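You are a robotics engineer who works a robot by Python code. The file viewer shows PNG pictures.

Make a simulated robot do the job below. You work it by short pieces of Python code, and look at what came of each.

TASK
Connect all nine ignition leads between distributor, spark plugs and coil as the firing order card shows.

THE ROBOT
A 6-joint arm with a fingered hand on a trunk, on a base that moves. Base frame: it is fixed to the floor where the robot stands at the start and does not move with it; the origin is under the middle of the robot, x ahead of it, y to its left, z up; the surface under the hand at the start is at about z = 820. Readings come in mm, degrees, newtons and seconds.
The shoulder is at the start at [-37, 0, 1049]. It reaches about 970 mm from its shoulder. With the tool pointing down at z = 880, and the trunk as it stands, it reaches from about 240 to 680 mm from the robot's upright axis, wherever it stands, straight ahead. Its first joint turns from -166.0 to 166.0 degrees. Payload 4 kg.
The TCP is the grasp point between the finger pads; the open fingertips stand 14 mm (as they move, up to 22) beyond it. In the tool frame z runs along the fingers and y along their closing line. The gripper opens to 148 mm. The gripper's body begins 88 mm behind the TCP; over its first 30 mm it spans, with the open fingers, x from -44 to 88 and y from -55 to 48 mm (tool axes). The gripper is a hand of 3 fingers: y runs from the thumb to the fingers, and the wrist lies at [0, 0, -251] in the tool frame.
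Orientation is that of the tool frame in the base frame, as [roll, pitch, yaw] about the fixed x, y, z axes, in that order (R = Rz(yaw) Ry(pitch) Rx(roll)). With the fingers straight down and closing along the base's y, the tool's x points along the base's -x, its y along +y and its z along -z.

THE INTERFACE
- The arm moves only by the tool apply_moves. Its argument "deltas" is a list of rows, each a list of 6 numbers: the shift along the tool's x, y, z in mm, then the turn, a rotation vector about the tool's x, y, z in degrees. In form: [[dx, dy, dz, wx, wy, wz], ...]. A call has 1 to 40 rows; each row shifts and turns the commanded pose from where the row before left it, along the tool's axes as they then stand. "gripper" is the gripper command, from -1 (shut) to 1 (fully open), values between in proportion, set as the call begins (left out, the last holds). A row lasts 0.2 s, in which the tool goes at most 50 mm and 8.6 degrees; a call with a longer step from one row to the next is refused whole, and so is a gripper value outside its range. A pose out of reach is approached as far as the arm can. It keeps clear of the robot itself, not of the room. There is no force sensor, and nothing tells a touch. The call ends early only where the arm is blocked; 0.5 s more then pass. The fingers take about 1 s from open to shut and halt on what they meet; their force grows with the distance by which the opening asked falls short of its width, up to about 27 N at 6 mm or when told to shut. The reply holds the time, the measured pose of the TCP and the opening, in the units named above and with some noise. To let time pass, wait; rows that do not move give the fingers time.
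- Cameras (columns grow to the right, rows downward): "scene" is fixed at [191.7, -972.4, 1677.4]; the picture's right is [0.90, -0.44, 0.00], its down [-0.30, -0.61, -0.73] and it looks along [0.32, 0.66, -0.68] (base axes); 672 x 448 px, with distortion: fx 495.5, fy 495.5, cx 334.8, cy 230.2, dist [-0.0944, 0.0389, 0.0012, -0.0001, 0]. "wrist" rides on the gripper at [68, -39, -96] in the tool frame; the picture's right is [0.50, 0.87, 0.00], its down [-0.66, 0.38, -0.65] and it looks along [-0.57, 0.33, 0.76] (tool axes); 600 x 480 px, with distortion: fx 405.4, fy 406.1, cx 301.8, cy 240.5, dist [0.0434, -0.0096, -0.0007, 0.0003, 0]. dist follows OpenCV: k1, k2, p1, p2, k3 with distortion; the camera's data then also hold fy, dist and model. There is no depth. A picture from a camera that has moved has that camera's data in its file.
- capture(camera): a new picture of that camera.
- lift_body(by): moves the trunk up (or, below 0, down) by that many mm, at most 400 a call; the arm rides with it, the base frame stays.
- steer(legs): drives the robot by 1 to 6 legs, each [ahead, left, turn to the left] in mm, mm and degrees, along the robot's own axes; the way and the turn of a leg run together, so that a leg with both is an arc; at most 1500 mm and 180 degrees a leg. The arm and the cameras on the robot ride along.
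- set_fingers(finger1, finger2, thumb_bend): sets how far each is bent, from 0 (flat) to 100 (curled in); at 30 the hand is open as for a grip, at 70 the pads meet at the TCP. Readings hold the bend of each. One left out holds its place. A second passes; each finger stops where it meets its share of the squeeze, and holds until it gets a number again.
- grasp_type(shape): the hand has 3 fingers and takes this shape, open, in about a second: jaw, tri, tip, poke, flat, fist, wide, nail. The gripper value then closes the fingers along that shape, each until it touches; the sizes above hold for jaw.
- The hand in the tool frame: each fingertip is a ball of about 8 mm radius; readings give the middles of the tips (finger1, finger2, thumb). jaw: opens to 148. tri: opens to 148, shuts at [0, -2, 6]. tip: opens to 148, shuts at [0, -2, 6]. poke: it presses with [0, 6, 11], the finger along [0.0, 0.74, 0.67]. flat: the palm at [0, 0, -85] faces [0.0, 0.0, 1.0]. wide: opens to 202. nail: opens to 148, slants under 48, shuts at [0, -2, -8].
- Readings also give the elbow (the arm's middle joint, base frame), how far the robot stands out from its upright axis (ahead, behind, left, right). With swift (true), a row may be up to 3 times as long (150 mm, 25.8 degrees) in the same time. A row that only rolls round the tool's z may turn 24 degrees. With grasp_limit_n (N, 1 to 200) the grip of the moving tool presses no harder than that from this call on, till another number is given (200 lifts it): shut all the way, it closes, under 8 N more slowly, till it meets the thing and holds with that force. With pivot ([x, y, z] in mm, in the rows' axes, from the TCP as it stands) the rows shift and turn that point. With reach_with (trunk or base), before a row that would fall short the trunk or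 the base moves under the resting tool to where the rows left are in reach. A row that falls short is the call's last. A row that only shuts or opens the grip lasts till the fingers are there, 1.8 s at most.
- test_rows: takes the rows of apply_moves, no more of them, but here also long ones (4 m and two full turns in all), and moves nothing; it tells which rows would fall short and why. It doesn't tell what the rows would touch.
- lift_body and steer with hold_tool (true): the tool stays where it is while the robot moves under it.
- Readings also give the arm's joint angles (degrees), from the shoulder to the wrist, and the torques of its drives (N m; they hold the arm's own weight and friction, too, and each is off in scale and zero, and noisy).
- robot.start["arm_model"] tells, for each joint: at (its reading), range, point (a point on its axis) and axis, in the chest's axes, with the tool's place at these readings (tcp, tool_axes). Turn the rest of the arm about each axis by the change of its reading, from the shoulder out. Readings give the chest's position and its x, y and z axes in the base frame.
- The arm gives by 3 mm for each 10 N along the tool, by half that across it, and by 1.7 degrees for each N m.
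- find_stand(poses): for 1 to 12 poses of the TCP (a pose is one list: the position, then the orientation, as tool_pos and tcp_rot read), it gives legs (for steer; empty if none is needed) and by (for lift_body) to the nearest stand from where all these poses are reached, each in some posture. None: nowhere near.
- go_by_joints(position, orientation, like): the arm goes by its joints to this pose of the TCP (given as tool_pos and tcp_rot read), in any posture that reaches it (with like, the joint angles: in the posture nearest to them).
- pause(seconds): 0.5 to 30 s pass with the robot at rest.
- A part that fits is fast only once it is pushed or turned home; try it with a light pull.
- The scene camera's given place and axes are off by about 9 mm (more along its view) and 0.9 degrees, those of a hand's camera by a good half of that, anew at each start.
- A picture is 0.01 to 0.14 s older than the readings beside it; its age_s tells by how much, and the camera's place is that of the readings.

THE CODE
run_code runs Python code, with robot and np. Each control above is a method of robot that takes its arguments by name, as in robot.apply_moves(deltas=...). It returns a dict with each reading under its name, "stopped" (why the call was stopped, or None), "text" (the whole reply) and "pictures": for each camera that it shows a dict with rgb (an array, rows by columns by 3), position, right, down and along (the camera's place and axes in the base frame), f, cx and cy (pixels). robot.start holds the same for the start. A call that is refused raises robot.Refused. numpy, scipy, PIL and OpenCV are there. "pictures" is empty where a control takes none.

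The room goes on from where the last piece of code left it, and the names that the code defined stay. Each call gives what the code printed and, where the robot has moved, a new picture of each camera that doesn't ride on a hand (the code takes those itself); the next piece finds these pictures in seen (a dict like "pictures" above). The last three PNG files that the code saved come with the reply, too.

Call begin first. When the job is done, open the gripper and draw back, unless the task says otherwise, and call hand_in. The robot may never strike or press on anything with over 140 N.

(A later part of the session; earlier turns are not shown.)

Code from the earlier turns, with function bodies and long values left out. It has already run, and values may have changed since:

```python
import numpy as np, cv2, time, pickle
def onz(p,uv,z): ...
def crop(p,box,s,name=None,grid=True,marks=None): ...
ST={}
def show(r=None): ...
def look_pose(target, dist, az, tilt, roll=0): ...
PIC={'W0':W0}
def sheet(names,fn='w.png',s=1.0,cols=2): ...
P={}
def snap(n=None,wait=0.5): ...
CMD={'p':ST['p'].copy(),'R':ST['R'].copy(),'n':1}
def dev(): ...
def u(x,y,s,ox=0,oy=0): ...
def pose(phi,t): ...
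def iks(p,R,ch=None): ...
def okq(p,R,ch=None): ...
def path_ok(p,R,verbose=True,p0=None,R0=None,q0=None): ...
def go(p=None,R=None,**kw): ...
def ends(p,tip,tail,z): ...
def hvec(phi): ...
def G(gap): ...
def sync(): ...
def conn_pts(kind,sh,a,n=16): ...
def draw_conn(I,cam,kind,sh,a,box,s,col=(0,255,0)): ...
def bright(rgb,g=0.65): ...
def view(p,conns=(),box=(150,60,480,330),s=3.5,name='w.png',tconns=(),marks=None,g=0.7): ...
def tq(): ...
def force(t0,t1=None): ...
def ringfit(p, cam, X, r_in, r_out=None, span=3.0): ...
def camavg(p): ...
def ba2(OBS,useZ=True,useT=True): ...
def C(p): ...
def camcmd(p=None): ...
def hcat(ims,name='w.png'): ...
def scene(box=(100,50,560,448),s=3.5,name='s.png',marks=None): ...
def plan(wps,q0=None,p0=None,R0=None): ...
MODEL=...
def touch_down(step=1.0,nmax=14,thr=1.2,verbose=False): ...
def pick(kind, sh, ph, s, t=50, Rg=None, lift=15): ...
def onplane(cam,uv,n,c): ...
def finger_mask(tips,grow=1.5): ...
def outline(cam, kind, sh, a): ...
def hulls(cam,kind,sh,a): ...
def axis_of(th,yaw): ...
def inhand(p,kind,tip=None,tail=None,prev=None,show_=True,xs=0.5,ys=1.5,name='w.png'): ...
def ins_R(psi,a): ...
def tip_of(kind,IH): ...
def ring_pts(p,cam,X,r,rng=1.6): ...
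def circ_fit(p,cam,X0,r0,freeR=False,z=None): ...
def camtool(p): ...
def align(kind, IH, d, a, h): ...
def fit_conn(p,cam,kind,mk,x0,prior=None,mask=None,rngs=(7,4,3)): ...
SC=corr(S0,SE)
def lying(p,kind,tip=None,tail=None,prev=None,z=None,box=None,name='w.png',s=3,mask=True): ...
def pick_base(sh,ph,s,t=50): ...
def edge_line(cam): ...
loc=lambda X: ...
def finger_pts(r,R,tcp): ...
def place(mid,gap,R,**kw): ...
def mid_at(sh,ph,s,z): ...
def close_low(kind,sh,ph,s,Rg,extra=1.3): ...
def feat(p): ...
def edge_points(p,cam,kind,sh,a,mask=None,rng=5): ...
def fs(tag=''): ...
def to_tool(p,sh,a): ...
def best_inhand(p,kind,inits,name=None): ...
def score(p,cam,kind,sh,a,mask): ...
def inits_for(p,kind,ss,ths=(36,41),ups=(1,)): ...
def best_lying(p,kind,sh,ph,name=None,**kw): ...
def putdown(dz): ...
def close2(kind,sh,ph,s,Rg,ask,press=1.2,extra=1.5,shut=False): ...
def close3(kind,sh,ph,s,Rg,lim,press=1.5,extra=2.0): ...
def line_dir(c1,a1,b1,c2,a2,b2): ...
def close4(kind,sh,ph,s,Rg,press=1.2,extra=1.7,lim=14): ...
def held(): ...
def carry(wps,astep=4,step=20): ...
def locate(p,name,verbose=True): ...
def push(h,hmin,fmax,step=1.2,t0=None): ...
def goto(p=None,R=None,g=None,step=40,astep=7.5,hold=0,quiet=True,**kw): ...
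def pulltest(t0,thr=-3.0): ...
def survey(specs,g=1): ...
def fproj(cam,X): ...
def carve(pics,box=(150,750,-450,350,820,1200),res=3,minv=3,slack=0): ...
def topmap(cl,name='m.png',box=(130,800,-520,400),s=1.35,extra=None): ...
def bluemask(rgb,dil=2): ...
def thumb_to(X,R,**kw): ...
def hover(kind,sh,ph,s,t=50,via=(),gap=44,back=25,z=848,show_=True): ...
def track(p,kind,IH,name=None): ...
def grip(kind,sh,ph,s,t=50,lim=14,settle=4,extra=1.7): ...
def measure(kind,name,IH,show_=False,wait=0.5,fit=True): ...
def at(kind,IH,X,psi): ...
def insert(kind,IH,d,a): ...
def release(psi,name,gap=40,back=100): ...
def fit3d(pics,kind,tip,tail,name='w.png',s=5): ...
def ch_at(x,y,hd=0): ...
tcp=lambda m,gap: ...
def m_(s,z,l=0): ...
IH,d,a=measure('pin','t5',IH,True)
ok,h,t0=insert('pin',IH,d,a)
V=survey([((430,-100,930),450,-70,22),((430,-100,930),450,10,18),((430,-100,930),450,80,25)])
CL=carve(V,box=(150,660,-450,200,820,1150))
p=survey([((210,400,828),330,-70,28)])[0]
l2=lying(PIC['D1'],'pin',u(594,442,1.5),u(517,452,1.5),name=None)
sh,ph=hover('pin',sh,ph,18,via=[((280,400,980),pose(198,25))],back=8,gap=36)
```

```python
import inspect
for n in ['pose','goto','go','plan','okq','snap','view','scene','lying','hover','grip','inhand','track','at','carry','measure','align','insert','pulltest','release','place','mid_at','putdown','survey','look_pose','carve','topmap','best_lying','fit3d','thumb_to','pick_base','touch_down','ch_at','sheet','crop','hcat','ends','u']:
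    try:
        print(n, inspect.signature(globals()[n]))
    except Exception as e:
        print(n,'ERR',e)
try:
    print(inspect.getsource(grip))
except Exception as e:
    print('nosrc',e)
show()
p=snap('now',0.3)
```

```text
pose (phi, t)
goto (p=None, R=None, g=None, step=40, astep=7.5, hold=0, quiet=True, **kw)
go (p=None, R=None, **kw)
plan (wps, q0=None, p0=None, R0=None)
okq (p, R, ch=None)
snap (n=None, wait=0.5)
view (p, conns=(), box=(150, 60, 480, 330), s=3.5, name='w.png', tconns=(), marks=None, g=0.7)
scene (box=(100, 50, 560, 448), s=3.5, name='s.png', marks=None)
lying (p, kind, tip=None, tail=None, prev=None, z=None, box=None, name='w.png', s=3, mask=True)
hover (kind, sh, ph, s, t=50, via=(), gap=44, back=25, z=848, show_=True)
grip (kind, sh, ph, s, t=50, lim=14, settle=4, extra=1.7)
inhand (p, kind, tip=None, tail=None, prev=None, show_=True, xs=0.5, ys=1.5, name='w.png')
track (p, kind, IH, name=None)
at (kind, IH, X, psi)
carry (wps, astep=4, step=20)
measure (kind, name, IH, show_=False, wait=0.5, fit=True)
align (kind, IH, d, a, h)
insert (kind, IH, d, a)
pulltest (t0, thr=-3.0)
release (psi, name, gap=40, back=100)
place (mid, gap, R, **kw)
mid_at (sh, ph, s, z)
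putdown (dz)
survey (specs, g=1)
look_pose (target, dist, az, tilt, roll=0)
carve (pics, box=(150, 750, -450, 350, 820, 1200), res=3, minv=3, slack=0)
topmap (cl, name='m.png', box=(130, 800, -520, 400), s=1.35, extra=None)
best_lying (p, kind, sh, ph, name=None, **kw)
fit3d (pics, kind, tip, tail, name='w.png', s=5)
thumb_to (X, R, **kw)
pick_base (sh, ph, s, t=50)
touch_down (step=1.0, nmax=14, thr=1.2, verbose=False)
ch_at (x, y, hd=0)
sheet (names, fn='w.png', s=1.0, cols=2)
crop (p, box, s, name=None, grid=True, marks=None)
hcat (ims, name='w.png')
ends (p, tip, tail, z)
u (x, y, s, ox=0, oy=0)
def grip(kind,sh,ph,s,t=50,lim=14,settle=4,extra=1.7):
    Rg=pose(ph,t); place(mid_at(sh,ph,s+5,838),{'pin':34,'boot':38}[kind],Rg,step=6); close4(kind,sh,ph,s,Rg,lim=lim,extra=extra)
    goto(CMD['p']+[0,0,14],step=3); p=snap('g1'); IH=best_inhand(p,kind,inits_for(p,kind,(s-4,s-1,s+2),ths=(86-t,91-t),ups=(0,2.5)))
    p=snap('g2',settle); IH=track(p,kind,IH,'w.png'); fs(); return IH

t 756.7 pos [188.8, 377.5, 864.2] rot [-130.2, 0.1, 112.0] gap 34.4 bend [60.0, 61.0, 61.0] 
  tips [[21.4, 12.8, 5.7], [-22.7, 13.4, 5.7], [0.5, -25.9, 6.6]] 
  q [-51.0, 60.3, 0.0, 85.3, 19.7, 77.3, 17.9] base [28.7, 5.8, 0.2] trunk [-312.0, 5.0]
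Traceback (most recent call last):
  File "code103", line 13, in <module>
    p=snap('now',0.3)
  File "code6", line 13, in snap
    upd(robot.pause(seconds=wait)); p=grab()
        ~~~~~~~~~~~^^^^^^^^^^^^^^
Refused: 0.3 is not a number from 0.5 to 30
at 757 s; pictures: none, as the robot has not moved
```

```python
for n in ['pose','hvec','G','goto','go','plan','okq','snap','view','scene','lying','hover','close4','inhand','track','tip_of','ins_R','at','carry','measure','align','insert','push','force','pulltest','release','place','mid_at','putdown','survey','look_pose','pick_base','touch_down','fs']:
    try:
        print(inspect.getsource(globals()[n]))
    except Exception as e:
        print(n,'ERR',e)
p=snap('now',0.5)
sh2,ph2=lying(p,'pin',prev=(sh,ph))
print(sh,ph,sh2,ph2)
```

```text
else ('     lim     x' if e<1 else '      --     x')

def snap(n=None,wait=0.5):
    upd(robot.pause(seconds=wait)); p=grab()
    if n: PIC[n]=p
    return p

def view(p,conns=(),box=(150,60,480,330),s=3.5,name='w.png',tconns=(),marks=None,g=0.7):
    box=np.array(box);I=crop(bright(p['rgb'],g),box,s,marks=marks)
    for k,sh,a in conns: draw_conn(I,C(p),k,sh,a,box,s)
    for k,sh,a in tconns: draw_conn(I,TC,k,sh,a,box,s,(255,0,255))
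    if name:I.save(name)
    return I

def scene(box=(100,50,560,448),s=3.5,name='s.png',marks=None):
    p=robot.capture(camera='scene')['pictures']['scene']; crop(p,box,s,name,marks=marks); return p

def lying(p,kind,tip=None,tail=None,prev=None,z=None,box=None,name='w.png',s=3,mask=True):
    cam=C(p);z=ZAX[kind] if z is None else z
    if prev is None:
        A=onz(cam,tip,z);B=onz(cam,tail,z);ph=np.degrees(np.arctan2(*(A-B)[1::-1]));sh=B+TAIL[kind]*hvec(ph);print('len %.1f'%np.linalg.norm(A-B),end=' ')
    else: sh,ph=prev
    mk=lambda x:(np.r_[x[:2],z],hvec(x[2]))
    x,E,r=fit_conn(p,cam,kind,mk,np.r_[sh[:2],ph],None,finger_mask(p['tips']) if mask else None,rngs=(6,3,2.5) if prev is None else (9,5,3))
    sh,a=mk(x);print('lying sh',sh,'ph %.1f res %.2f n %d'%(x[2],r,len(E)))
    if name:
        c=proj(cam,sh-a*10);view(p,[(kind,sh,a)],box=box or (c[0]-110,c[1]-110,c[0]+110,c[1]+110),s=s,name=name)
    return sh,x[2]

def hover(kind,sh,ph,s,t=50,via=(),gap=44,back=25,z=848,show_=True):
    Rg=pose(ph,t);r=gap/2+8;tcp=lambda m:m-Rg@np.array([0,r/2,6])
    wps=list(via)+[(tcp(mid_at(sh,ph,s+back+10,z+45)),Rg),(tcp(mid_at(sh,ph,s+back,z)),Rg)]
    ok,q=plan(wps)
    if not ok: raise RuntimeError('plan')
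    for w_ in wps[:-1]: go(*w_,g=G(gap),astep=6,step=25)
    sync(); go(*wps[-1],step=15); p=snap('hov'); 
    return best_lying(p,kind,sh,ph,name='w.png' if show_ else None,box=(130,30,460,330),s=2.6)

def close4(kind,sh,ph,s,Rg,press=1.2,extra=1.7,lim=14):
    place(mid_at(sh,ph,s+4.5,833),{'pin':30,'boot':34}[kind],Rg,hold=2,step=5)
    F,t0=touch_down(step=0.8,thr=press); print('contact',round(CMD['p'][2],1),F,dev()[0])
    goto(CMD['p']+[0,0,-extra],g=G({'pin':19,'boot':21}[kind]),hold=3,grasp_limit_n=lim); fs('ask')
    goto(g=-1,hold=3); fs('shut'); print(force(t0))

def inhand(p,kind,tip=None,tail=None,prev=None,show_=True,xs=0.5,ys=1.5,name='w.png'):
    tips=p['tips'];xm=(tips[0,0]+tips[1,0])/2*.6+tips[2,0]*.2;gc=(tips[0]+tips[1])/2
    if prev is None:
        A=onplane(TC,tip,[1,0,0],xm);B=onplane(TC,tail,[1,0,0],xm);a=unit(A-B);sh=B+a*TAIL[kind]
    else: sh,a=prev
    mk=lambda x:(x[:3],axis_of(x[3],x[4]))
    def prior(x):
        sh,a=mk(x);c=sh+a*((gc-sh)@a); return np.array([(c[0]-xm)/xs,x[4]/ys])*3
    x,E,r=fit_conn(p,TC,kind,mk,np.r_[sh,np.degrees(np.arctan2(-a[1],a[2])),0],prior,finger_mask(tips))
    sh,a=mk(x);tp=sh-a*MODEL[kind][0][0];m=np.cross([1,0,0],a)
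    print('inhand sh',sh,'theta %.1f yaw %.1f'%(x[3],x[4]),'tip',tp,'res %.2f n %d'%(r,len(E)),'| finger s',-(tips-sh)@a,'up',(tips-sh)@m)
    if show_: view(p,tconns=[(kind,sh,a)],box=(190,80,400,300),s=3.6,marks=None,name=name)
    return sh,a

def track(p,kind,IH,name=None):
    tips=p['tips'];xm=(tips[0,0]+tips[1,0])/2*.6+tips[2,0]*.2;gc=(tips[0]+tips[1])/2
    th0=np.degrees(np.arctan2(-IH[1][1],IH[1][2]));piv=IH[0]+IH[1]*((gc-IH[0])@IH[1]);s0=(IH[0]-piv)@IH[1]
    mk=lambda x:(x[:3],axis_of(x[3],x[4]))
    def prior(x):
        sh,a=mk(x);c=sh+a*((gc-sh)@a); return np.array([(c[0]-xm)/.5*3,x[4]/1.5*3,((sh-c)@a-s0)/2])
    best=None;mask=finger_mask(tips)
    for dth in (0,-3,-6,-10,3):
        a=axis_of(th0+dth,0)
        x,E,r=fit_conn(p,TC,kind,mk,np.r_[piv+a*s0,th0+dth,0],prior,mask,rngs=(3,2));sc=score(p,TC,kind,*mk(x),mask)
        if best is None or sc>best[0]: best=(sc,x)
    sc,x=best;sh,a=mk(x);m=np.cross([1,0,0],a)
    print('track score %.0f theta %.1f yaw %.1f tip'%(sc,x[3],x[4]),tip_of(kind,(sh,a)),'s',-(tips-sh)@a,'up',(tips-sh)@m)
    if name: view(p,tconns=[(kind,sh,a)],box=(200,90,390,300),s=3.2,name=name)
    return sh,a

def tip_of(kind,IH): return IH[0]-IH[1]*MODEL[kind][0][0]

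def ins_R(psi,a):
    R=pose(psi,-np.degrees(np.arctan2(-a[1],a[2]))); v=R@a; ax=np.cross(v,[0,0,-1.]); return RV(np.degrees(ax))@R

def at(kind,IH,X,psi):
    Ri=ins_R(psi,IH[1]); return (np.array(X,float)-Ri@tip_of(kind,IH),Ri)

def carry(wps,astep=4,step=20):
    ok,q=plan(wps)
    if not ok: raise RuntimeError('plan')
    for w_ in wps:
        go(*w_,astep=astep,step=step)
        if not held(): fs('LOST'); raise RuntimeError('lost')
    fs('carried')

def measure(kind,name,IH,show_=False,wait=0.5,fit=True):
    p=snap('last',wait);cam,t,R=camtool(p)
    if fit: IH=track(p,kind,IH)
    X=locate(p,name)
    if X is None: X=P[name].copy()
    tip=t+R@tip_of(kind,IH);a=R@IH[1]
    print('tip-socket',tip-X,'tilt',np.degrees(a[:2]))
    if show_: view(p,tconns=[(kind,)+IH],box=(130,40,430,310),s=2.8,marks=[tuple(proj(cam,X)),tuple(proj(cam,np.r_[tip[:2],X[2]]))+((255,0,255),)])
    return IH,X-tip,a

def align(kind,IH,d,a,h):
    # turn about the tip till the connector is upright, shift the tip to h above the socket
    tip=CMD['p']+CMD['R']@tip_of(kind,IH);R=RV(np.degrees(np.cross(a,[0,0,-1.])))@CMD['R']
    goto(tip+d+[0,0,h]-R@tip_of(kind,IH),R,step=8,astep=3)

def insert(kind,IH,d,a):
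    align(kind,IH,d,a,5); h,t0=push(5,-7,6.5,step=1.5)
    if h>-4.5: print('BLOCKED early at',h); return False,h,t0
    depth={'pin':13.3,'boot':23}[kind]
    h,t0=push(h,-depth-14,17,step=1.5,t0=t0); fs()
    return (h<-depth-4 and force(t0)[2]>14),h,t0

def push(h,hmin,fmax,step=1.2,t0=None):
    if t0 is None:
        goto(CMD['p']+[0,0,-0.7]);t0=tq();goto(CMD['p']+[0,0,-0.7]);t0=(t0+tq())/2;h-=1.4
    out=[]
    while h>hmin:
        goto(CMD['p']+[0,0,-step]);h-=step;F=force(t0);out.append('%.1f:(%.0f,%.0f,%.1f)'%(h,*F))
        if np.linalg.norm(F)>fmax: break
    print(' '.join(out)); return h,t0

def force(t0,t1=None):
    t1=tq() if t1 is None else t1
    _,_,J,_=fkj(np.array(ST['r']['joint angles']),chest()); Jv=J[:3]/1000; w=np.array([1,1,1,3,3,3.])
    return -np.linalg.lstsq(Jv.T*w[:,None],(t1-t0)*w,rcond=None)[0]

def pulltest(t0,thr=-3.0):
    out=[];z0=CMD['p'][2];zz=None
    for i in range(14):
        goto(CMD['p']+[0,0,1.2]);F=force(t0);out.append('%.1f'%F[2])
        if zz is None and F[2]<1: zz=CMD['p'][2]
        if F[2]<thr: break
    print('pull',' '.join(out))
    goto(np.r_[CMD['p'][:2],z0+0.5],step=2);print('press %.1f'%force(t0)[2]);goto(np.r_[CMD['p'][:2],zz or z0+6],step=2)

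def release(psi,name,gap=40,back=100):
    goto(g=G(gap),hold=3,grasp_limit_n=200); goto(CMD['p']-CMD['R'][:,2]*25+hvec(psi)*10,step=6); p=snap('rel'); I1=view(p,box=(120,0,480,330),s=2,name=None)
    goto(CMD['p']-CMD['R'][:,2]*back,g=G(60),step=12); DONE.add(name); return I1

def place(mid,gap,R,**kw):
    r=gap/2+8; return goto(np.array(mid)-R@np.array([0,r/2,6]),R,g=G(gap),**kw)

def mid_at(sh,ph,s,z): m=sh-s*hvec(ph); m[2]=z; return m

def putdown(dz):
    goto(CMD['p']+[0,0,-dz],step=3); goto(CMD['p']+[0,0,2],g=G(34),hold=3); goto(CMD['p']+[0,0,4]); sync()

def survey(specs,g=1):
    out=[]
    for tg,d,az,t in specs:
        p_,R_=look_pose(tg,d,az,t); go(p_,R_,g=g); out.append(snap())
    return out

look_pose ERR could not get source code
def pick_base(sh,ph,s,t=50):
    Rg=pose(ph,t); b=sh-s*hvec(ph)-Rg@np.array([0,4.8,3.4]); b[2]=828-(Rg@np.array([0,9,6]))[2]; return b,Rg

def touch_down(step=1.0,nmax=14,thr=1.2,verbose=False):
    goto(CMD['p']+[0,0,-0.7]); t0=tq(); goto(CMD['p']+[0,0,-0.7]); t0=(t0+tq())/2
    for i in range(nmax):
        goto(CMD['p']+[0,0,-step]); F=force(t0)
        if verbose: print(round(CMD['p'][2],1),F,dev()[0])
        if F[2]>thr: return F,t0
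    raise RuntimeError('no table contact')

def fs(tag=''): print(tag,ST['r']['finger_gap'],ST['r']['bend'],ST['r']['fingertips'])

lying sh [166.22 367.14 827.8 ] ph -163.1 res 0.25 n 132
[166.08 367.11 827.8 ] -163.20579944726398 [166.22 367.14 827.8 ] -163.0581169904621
at 757 s; pictures: scene, w.png
```

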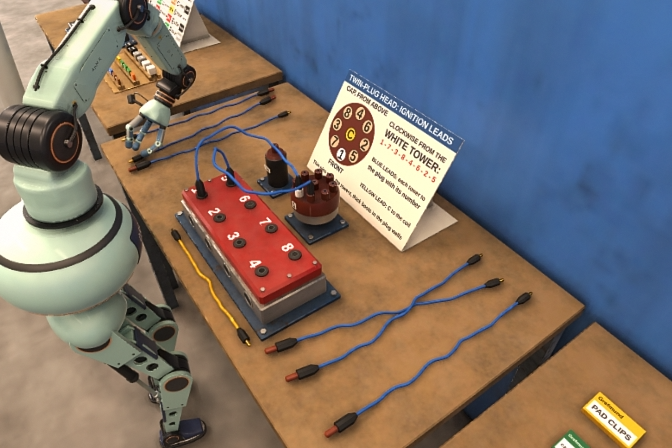

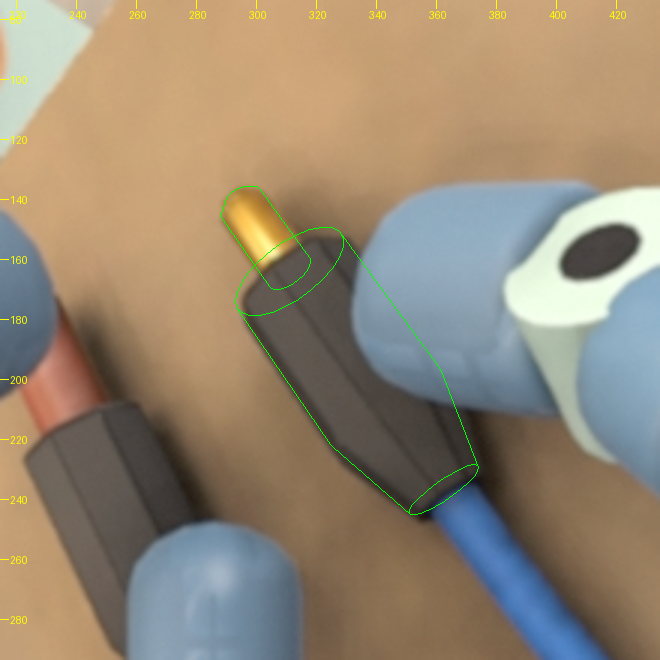

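```python
sh,ph=sh2,ph2
IH=grip('pin',sh,ph,18)
```

```text
contact 839.5 [0.46 0.46 2.35] [2.24 1.32 0.93]
ask 19.8 [65.0, 65.0, 64.0] [[15.3, 9.2, 6.1], [-15.3, 9.4, 5.9], [0.2, -18.6, 6.5]]
shut 10.4 [66.0, 67.0, 69.0] [[14.1, 7.4, 4.9], [-13.4, 5.8, 6.1], [-0.2, -9.3, 5.3]]
[-0.36 -0.23  1.91]
score 105 inhand sh [ 0.75 -4.81 23.  ] theta 37.2 yaw 0.0 tip [  0.76 -12.85  33.6 ] res 0.21 n 92 | finger s [21.8  21.75 13.34] up [ 1.21  0.79 13.36]
track score 108 theta 36.8 yaw 0.0 tip [  0.76 -12.6   33.82] s [21.83 21.78 13.44] up [ 1.34  0.92 13.54]
 9.9 [66.0, 67.0, 69.0] [[14.1, 7.4, 4.9], [-11.4, 7.7, 5.2], [-0.3, -7.4, 4.3]]
at 771 s; pictures: scene, w.png
```

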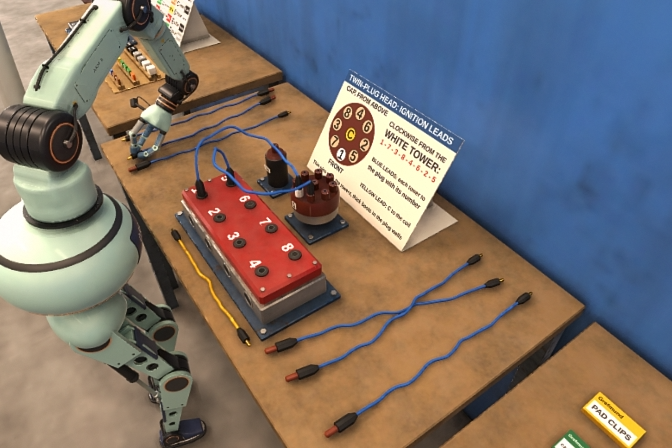

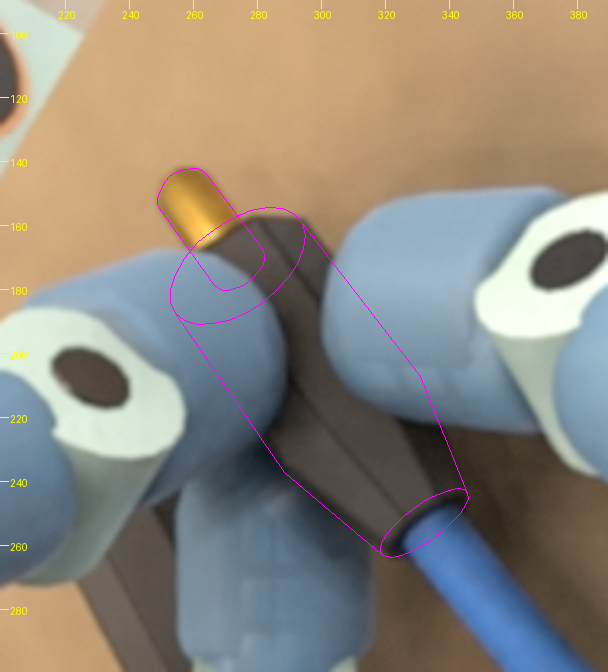

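```python
print(MODEL)
p=snap('g3',5); IH=track(p,'pin',IH); fs()
def carry_pose(IH,X,phi,t):
    R=pose(phi,t); return (np.array(X,float)-R@tip_of('pin',IH),R)
tip=CMD['p']+CMD['R']@tip_of('pin',IH); print(tip)
for psi in (20,30):
    wps=[carry_pose(IH,[200,350,930],190,40),
     carry_pose(IH,[300,330,1020],150,10),
     carry_pose(IH,[420,260,1100],100,-20),
     at('pin',IH,[520,120,1130],60),
     at('pin',IH,[570,-40,1110],psi+5),
     at('pin',IH,P['t7']+[35,10,45],psi),
     at('pin',IH,P['t7']+[0,0,30],psi),
     at('pin',IH,P['t7']+[0,0,-15],psi)]
    print(psi,plan(wps))
```

```text
{'pin': [(-13.3, 2.0), (-12.2, 3.15), (0, 3.15), (0, 8.2), (22.5, 8.2), (35.3, 5.0)], 'boot': [(-23, 4.5), (-21.5, 5.8), (0, 5.8), (0, 9.7), (31.5, 9.7), (44.5, 4.8)]}
track score 103 theta 35.2 yaw 0.0 tip [  0.77 -11.9   34.52] s [22.03 21.97 14.  ] up [ 1.29  0.87 13.73]
 9.5 [66.0, 67.0, 69.0] [[14.1, 7.4, 4.9], [-11.4, 7.7, 5.2], [-0.3, -7.4, 4.3]]
[152.23 363.68 838.69]
path: margin 42 jump 5 min|q5| 71 end [-45.  43.   0.  98.  20.  71.  24.]
path: margin 35 jump 6 min|q5| 51 end [-42.  17.   0. 112.   8.  51.  67.]
path: margin 36 jump 7 min|q5| 52 end [-43.  21.   0.  92. -20.  76. 130.]
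path: margin 9 jump 6 min|q5| 79 end [-24.  39.   0.  60. -22. 106. 144.]
path: margin -7 jump 10 min|q5| 107 end [ -2.  56.   0.  29. -16. 122. 152.]
path: margin -0 jump 9 min|q5| 102 end [  3.  54.   0.  52. -13. 102. 158.]
path: margin 13 jump 8 min|q5| 94 end [  4.  48.   0.  66. -13.  94. 159.]
path: margin 12 jump 2 min|q5| 89 end [  4.  52.   0.  67. -13.  89. 160.]
20 (np.False_, array([  4.15,  51.88,   0.  ,  66.97, -13.26,  89.45, 159.93]))
path: margin 42 jump 5 min|q5| 71 end [-45.  43.   0.  98.  20.  71.  24.]
path: margin 35 jump 6 min|q5| 51 end [-42.  17.   0. 112.   8.  51.  67.]
path: margin 36 jump 7 min|q5| 52 end [-43.  21.   0.  92. -20.  76. 130.]
path: margin 9 jump 6 min|q5| 79 end [-24.  39.   0.  60. -22. 106. 144.]
path: margin 0 jump 6 min|q5| 106 end [ -4.  51.   0.  39. -19. 115. 145.]
path: margin 5 jump 6 min|q5| 98 end [  1.  51.   0.  57. -17.  98. 151.]
path: margin 19 jump 7 min|q5| 90 end [  2.  46.   0.  70. -18.  90. 153.]
path: margin 18 jump 2 min|q5| 86 end [  2.  50.   0.  71. -18.  86. 154.]
30 (np.False_, array([  2.  ,  49.84,   0.  ,  71.2 , -17.6 ,  85.61, 154.36]))
at 776 s; pictures: scene
```

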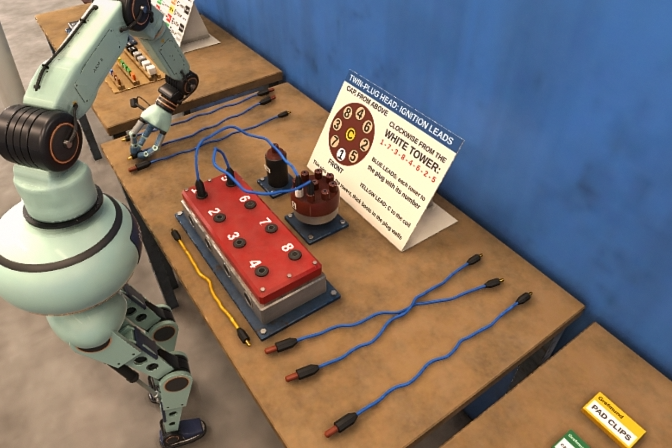

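```python
putdown(12)
goto(CMD['p']+[0,0,10]-hvec(ph)*15,g=G(36),step=6)
p=snap('h',0.5); sh,ph=best_lying(p,'pin',sh,ph,name='w.png',box=(130,30,460,330),s=2.4)
```

```text
score 129 lying sh [165.76 366.85 827.8 ] ph -163.5 res 0.24 n 130
at 781 s; pictures: scene, w.png
```

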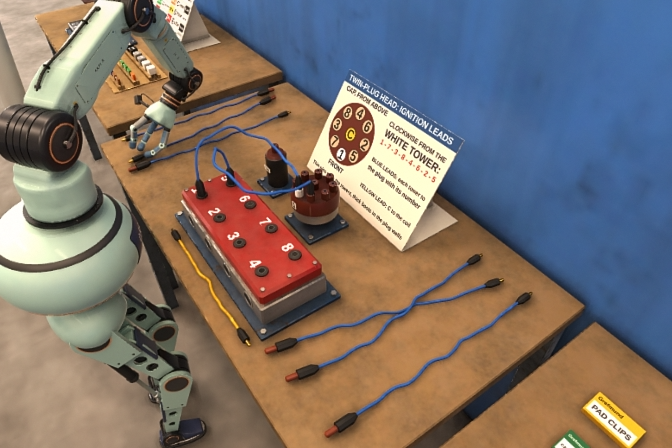

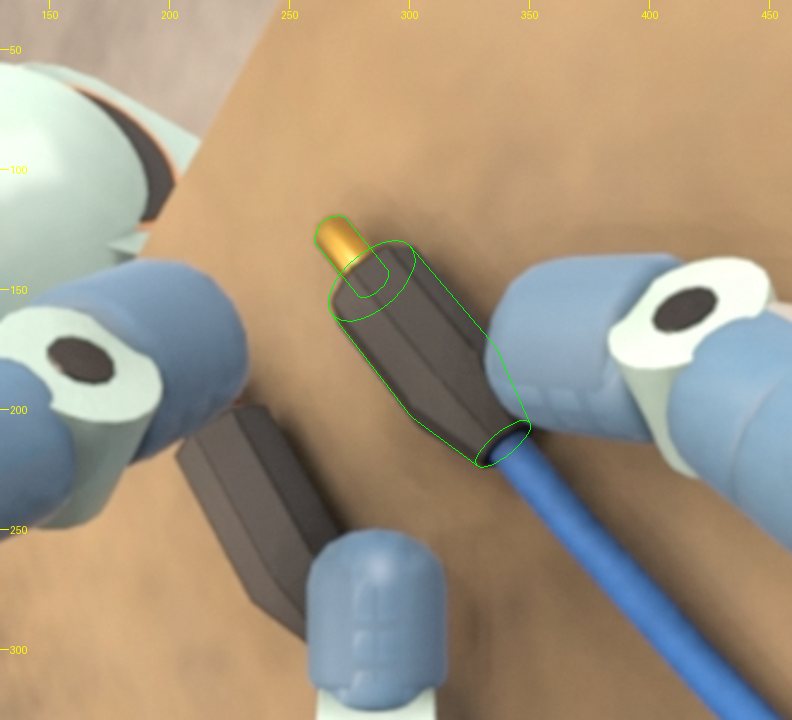

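```python
IH=grip('pin',sh,ph,15)
```

```text
contact 839.5 [0.1  0.35 1.3 ] [-0.38  3.31  0.83]
ask 18.1 [65.0, 65.0, 65.0] [[15.0, 8.1, 5.6], [-15.2, 8.1, 6.8], [0.1, -17.2, 5.8]]
shut 9.5 [66.0, 67.0, 69.0] [[14.4, 7.2, 5.1], [-12.7, 6.9, 5.3], [0.2, -7.9, 4.7]]
[-0.65 -0.07  2.16]
score 87 inhand sh [ 0.06 -0.92 18.51] theta 36.7 yaw 0.0 tip [ 0.06 -8.88 29.17] res 0.25 n 86 | finger s [15.56 15.27  8.87] up [ 1.74  1.64 12.21]
track score 85 theta 37.2 yaw 0.0 tip [ 0.2  -8.66 28.76] s [15.09 14.8   7.16] up [ 1.87  1.77 13.67]
 10.1 [66.0, 67.0, 69.0] [[13.1, 7.0, 5.0], [-12.7, 6.9, 5.3], [0.4, -7.2, 4.2]]
at 795 s; pictures: scene, w.png
```

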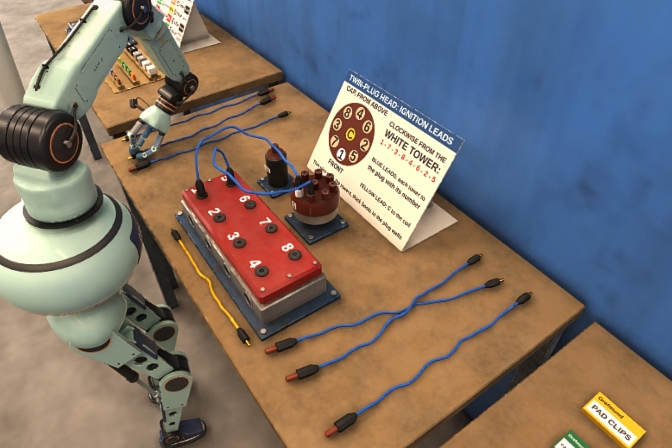

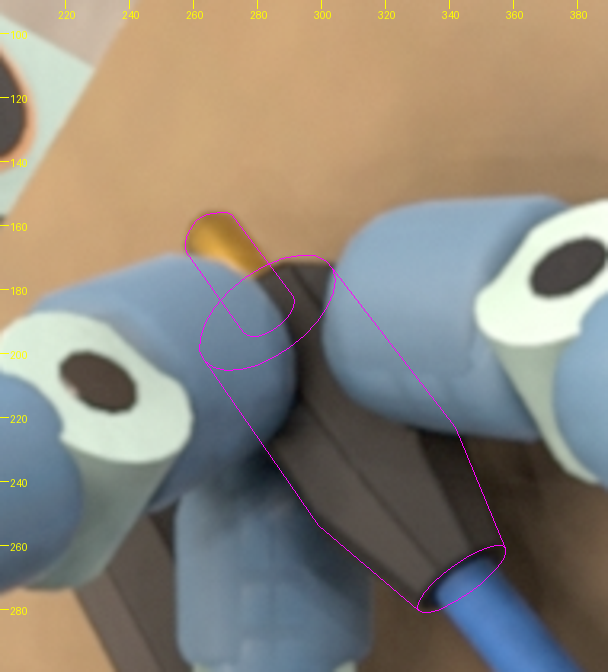

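```python
import time; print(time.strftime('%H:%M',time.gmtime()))
psi=28
wps=[carry_pose(IH,[200,360,900],195,45),
     carry_pose(IH,[280,350,1000],160,15),
     carry_pose(IH,[400,290,1090],110,-15),
     at('pin',IH,[520,160,1110],70)]
w2=[at('pin',IH,[555,0,1060],psi+15),
     at('pin',IH,P['t7']+[35,15,45],psi),
     at('pin',IH,P['t7']+[0,0,30],psi),
     at('pin',IH,P['t7']+[0,0,-15],psi)]
ok,q=plan(wps+w2); print(ok)
if ok:
    carry(wps); p=snap('c',0.5); IH=track(p,'pin',IH); view(p,tconns=[('pin',)+IH],box=(0,0,600,480),s=1.5)
```

```text
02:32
path: margin 39 jump 3 min|q5| 74 end [-47.  51.   0.  90.  20.  76.  21.]
path: margin 37 jump 5 min|q5| 52 end [-44.  22.   0. 110.  13.  52.  55.]
path: margin 37 jump 7 min|q5| 52 end [-45.  19.   0.  96. -18.  69. 123.]
path: margin 12 jump 6 min|q5| 72 end [-30.  42.   0.  61. -26. 103. 141.]
path: margin 11 jump 3 min|q5| 102 end [ -9.  49.   0.  55. -21. 104. 147.]
path: margin 13 jump 3 min|q5| 101 end [  1.  54.   0.  54. -17. 101. 153.]
path: margin 18 jump 7 min|q5| 93 end [  2.  49.   0.  67. -17.  93. 154.]
path: margin 16 jump 2 min|q5| 88 end [  2.  52.   0.  68. -17.  88. 156.]
True
path: margin 39 jump 3 min|q5| 74 end [-47.  51.   0.  90.  20.  76.  21.]
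path: margin 37 jump 5 min|q5| 52 end [-44.  22.   0. 110.  13.  52.  55.]
path: margin 37 jump 7 min|q5| 52 end [-45.  19.   0.  96. -18.  69. 123.]
path: margin 12 jump 6 min|q5| 72 end [-30.  42.   0.  61. -26. 103. 141.]
LOST 0.2 [70.0, 70.0, 70.0] [[6.8, 3.7, 5.3], [-5.5, 4.1, 7.0], [0.1, -3.7, 4.7]]
Traceback (most recent call last):
  File "code109", line 14, in <module>
    carry(wps); p=snap('c',0.5); IH=track(p,'pin',IH); view(p,tconns=[('pin',)+IH],box=(0,0,600,480),s=1.5)
    ~~~~~^^^^^
  File "code72", line 9, in carry
    if not held(): fs('LOST'); raise RuntimeError('lost')
                               ^^^^^^^^^^^^^^^^^^^^^^^^^^
RuntimeError: lost
at 806 s; pictures: scene
```

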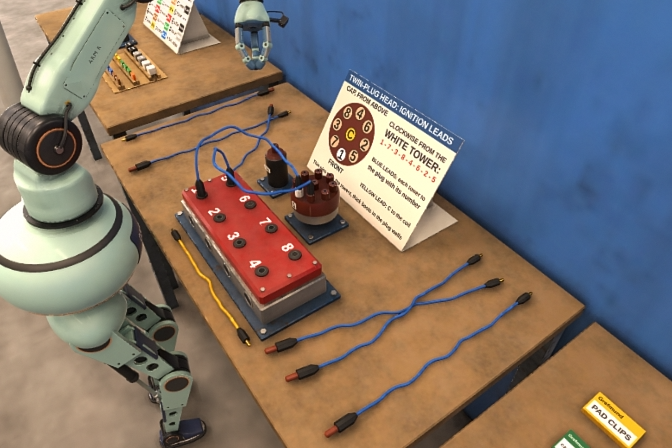

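```python
print(CMD['p'])
p=scene(box=(100,60,340,220),s=4.5,name='s.png')
ps=survey([([520,330,820],380,60,10)])
crop(ps[0],(0,0,600,480),1.7,'w.png')
```

```text
[ 523.4   169.91 1138.15]
path: margin -106 jump 6 min|q5| 102 end [-37.  51.   0.  51. -14. 102. 278.]
Traceback (most recent call last):
  File "code110", line 4, in <module>
    ps=survey([([520,330,820],380,60,10)])
  File "code77", line 5, in survey
    p_,R_=look_pose(tg,d,az,t); go(p_,R_,g=g); out.append(snap())
                                ~~^^^^^^^^^^^
  File "code15", line 14, in go
    if not ok: raise RuntimeError('path not ok')
               ^^^^^^^^^^^^^^^^^^^^^^^^^^^^^^^^^
RuntimeError: path not ok
at 806 s; pictures: s.png
```

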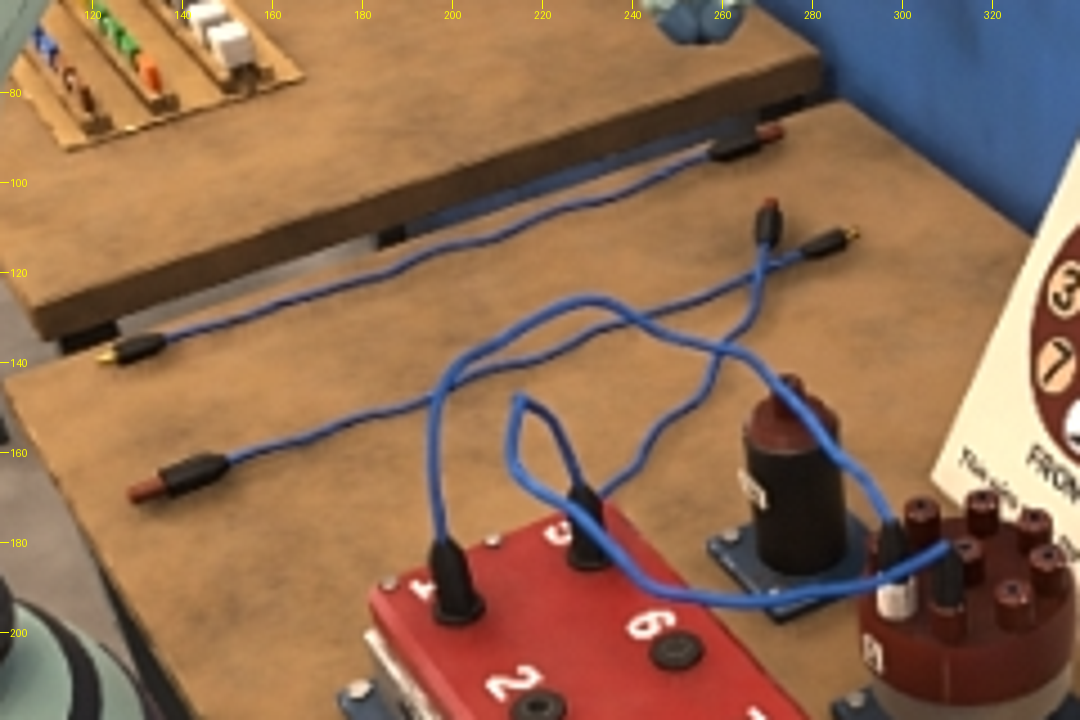

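```python
for az in (0,30,90,120,150,180,210,240,270,300,330):
    p_,R_=look_pose([420,200,820],400,az,8); print(az,np.round(p_),okq(p_,R_),path_ok(p_,R_,False)[0])
```

```text
path: margin -147 jump 5 min|q5| 87 end [-22.  27.   0.  93.  10.  87. 319.]
0 [ 378.  200. 1093.]   93/  86/ -40 False
path: margin -127 jump 5 min|q5| 90 end [-27.  28.   0.  91.  -3.  90. 299.]
30 [ 384.  179. 1093.]   91/  89/ -61 False
path: margin -88 jump 6 min|q5| 76 end [-37.  22.   0. 102. -29.  76. 260.]
90 [ 420.  158. 1093.]  101/  75/ -99 False
path: margin -71 jump 8 min|q5| 62 end [-39.  17.   0. 111. -41.  62. 243.]
120 [ 441.  164. 1093.]  111/  61/-116 False
path: margin -53 jump 10 min|q5| 45 end [-38.  11.   0. 120. -51.  45. 225.]
150 [ 456.  179. 1093.]  120/  44/-134 False
path: margin -27 jump 14 min|q5| 25 end [-34.   6.   0. 127. -54.  25. 199.]
180 [ 462.  200. 1093.]  127/  24/-160 False
210 [ 456.  221. 1093.]  129/  10/ 112 True
240 [ 441.  236. 1093.]  125/  26/  37 True
270 [ 420.  242. 1093.]  118/  46/  13 True
300 [ 399.  236. 1093.]  108/  63/  -4 True
330 [ 384.  221. 1093.]   99/  77/ -22 True
at 806 s; pictures: none, as the robot has not moved
```

```python
goto(g=1,grasp_limit_n=200,hold=2)
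p_,R_=look_pose([420,200,820],420,270,8); go(p_,R_); pA=snap('A'); crop(pA,(0,0,600,480),1.8,'w.png')
```

```text
at 811 s; pictures: scene, w.png
```

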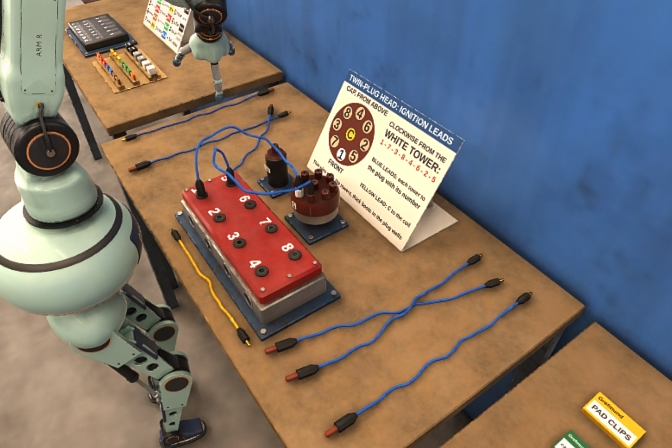

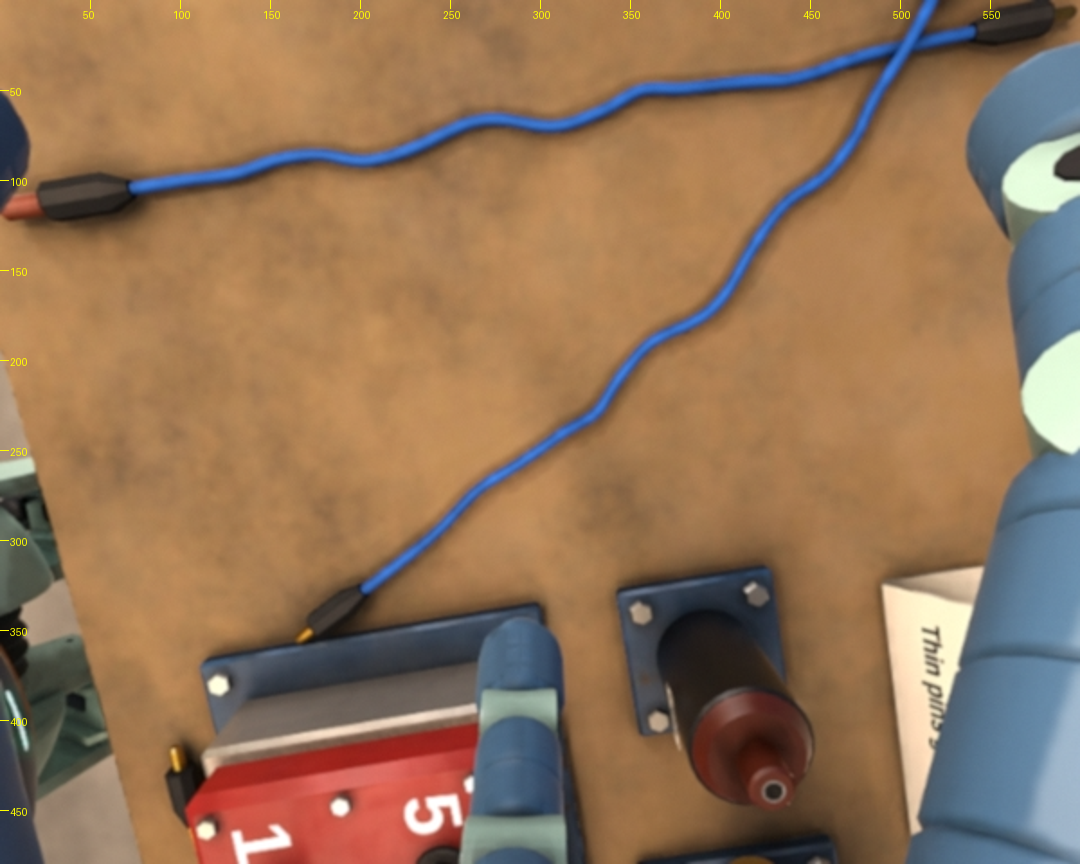

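```python
shP,phP=lying(pA,'pin',tip=(165,356),tail=(202,327),name=None,mask=False)
print('table corners',onz(SC,(285,82),820),onz(SC,(584,303),820))
p_,R_=look_pose([600,440,820],330,235,25); print(p_,okq(p_,R_)); go(p_,R_); pB=snap('B'); crop(pB,(0,0,600,480),1.8,'w.png')
```

```text
len 50.4 lying sh [294.69  84.49 827.8 ] ph -143.0 res 0.22 n 137
table corners [764.44 633.37 820.  ] [ 987.43 -621.76  820.  ]
[ 651.63  514.01 1005.34]       --     x
path: margin -999 jump 31 min|q5| 41 end [-38.  65.   0.  31.   2.  63. 102.]
Traceback (most recent call last):
  File "code113", line 4, in <module>
    p_,R_=look_pose([600,440,820],330,235,25); print(p_,okq(p_,R_)); go(p_,R_); pB=snap('B'); crop(pB,(0,0,600,480),1.8,'w.png')
                                                                     ~~^^^^^^^
  File "code15", line 14, in go
    if not ok: raise RuntimeError('path not ok')
               ^^^^^^^^^^^^^^^^^^^^^^^^^^^^^^^^^
RuntimeError: path not ok
at 811 s; pictures: none, as the robot has not moved
```

```python
A=onz(SC,(270.8,103.5),829);B=onz(SC,(269.5,115.5),829);print(A,B)
print('L3 pin scene',onz(SC,(290,110.5),828),onz(SC,(277.5,115.5),828),' wrist',onz(C(pA),(597,7),828),onz(C(pA),(541,17),828))
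print('L2 cable',[np.round(onz(C(pA),q,823)) for q in [(455,100),(490,45),(518,0)]])
for ph_ in (50,60,70):
    b,Rg=pick_base(np.array([650,480,829.]),ph_,24); print(ph_,okq(b,Rg), iks(b,Rg)[0])
```

```text
[656.16 491.4  829.  ] [624.44 418.39 829.  ]
L3 pin scene [698.72 419.61 828.  ] [648.98 408.03 828.  ]  wrist [698.1  409.84 828.  ] [648.75 402.6  828.  ]
L2 cable [array([577., 332., 823.]), array([607., 381., 823.]), array([629., 419., 823.])]
50   78/  19/  25 [-31.52  64.34   0.    78.71 139.42  19.39  25.06]
60   74/  23/  44 [-28.27  65.92   0.    74.25 110.7   23.86  44.3 ]
70   67/  30/  57 [-25.54  68.68   0.    67.09  89.08  30.95  57.43]
at 811 s; pictures: none, as the robot has not moved
```

```python
sh=np.array([654.,473,829.3]);ph=63
R1=pose(75,25)
via=[(np.array([520,330,1080.]),R1)]
try:
    sh,ph=hover('boot',sh,ph,24,t=45,via=via,gap=44,back=30,z=860)
except Exception as e: print('ERR',e)
```

```text
path: margin 31 jump 7 min|q5| 41 end [-26.  25.   0.  95.  26.  42. 113.]
path: margin 52 jump 9 min|q5| 24 end [-26.  53.   0.  82.  84.  24.  67.]
path: margin 59 jump 3 min|q5| 23 end [-26.  59.   0.  78.  89.  23.  62.]
score 28 lying sh [655.04 474.38 829.3 ] ph 51.2 res 0.24 n 67
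at 818 s; pictures: scene, w.png
```

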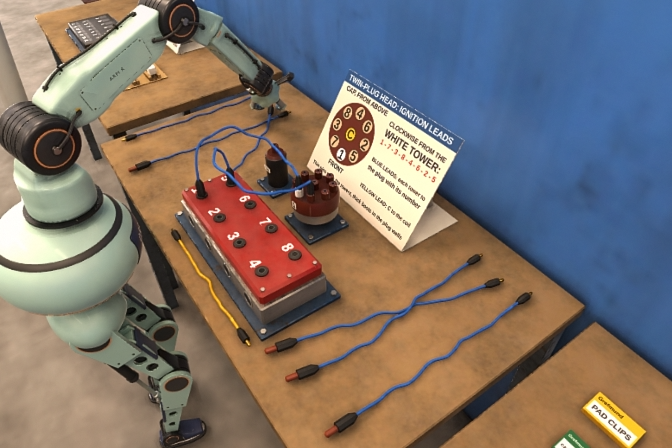

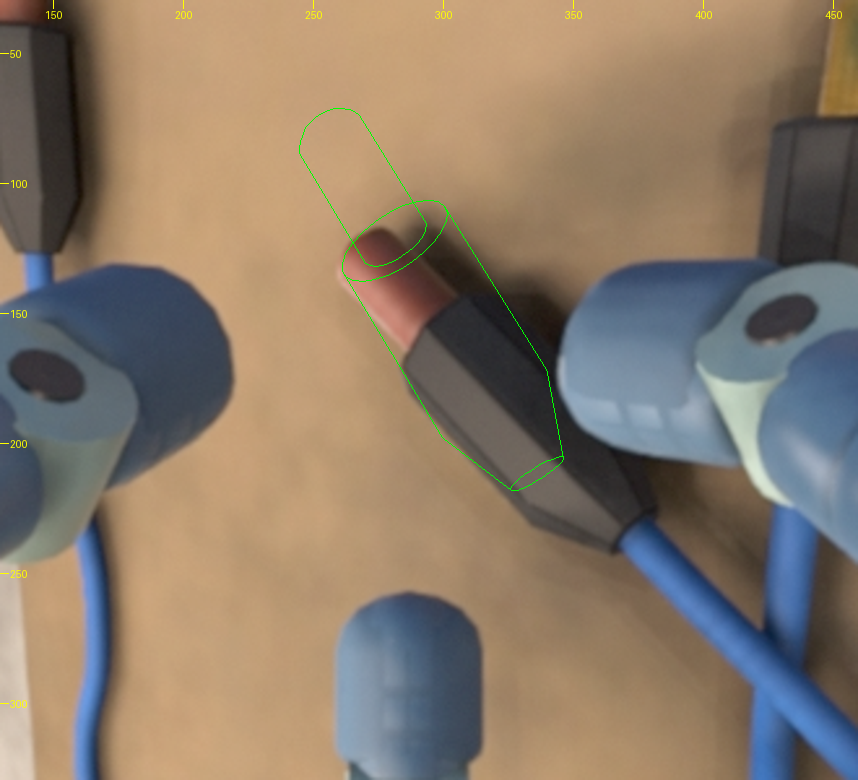

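```python
p=PIC['hov']
sh,ph=lying(p,'boot',tip=u(368,248,2.6,130,30),tail=u(634,530,2.6,130,30),box=(130,30,460,330),s=2.4)
print('L3 pin'); shL3,phL3=lying(p,'pin',prev=(np.array([684.5,408,827.8]),9),name=None)
```

```text
len 109.6 lying sh [623.5  584.97 829.3 ] ph 59.3 res 0.21 n 18
L3 pin
lying sh [682.24 408.62 827.8 ] ph 9.0 res 0.28 n 126
at 818 s; pictures: w.png
```

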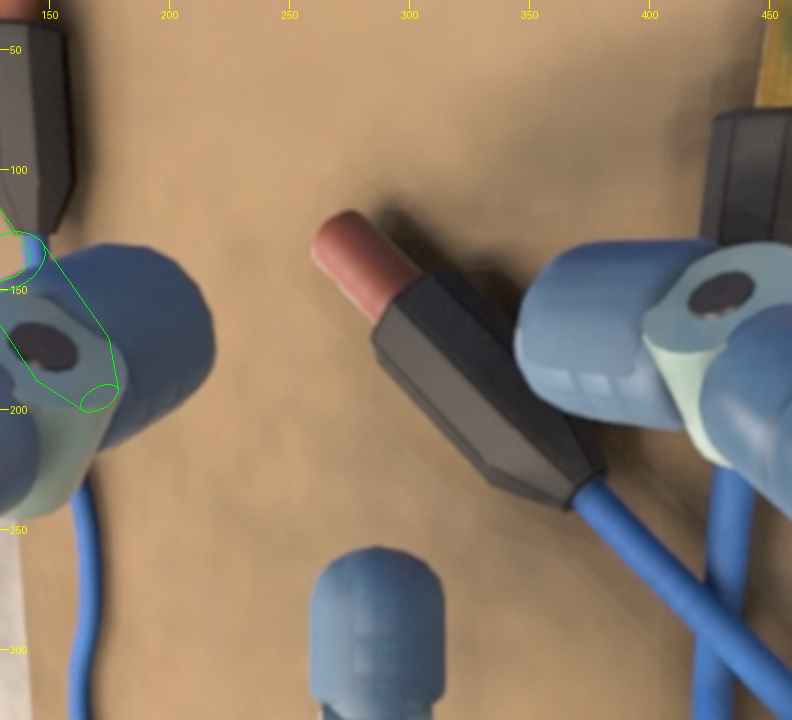

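```python
sh,ph=lying(p,'boot',tip=(267,123),tail=(374,235),box=(130,30,460,330),s=2.4)
```

```text
len 67.7 lying sh [642.17 460.16 829.3 ] ph 64.5 res 0.24 n 139
at 818 s; pictures: w.png
```

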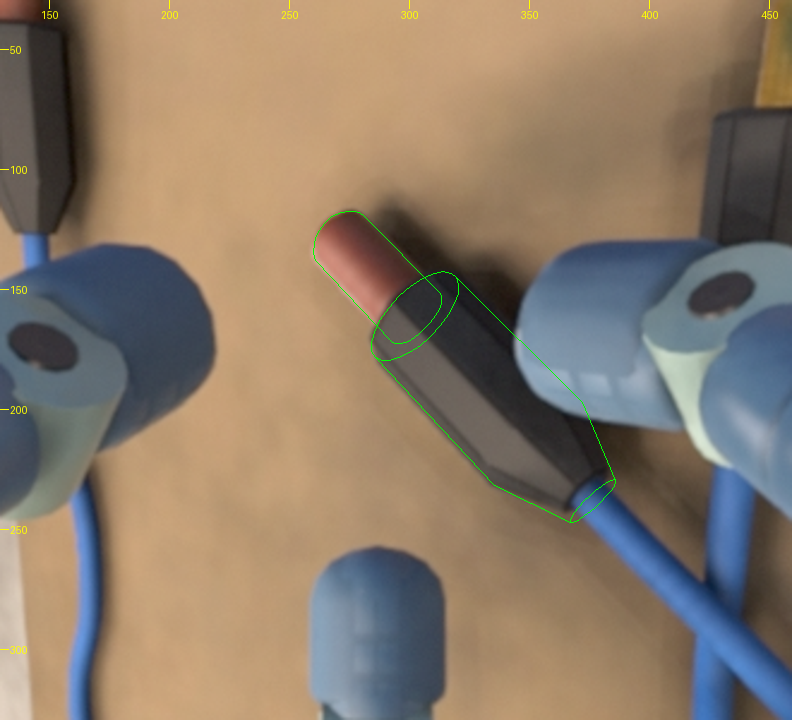

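```python
b,Rg=pick_base(sh+hvec(42)*70,54,21,t=50); print(okq(b+[0,0,14],Rg))
b,Rg=pick_base(sh,ph,21,t=50)
go(b+[0,0,30]-hvec(ph)*15,Rg,g=G(38),step=8); sync()
IH=grip('boot',sh,ph,21,lim=16,settle=0.5)
```

```text
60/  16/  65
contact 844.2 [0.04 1.05 1.73] [-2.18  0.66  7.47]
ask 19.8 [66.0, 64.0, 65.0] [[15.5, 6.1, 4.8], [-16.4, 10.3, 5.5], [0.7, -18.0, 5.8]]
shut 5.8 [69.0, 65.0, 72.0] [[10.4, 2.2, 6.4], [-17.2, 6.8, 5.6], [-0.3, -5.9, 5.6]]
[ 7.24 -1.   -9.38]
score 81 inhand sh [-1.71 -3.81 20.38] theta 49.8 yaw -0.0 tip [ -1.72 -21.36  35.24] res 0.25 n 73 | finger s [13.62 18.24  8.99] up [ 6.79  2.35 12.94]
track score 79 theta 50.2 yaw -0.0 tip [ -1.72 -21.46  35.05] s [13.52 18.18  8.84] up [ 6.86  2.46 12.97]
 4.8 [69.0, 64.0, 70.0] [[10.4, 2.2, 6.4], [-16.3, 8.6, 6.8], [0.3, -5.3, 4.7]]
at 828 s; pictures: scene, w.png
```

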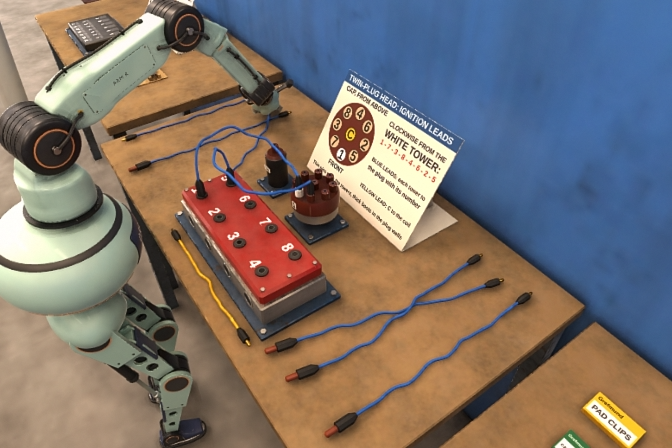

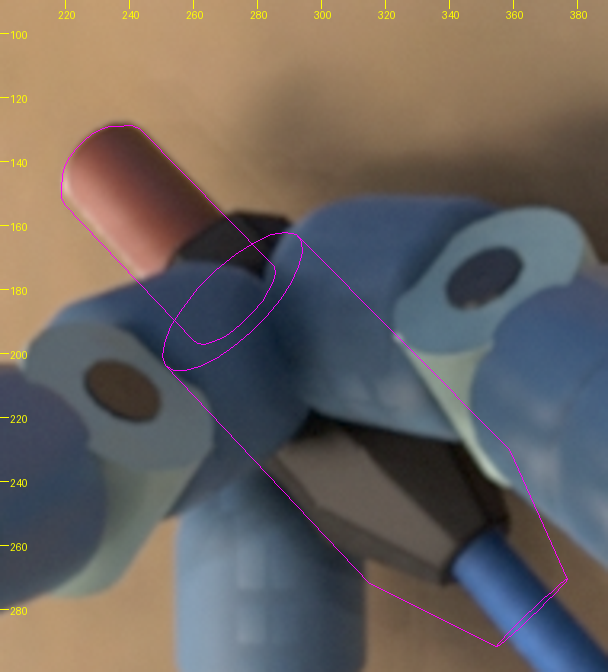

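```python
print(dev(), ST['r']['joint angles'])
goto(CMD['p']+[0,0,12]-hvec(ph)*15,g=G(44),step=6,grasp_limit_n=200); print(dev())
p=snap('h'); sh,ph=lying(p,'boot',prev=(sh,ph),box=(130,30,520,400),s=2.2); shL3,phL3=lying(p,'pin',prev=(shL3,phL3),name=None)
```

```text
(array([-0.48, -0.64, -1.73]), array([ 0.05, -0.36,  0.16])) [-25.7, 63.1, 0.0, 77.2, 102.8, 28.0, 46.5]
(array([-1.04, -0.7 ,  0.67]), array([-0.08, -0.63,  0.26]))
lying sh [644.17 457.66 829.3 ] ph 58.1 res 0.26 n 140
lying sh [681.12 407.48 827.8 ] ph 6.6 res 0.31 n 116
at 830 s; pictures: scene, w.png
```

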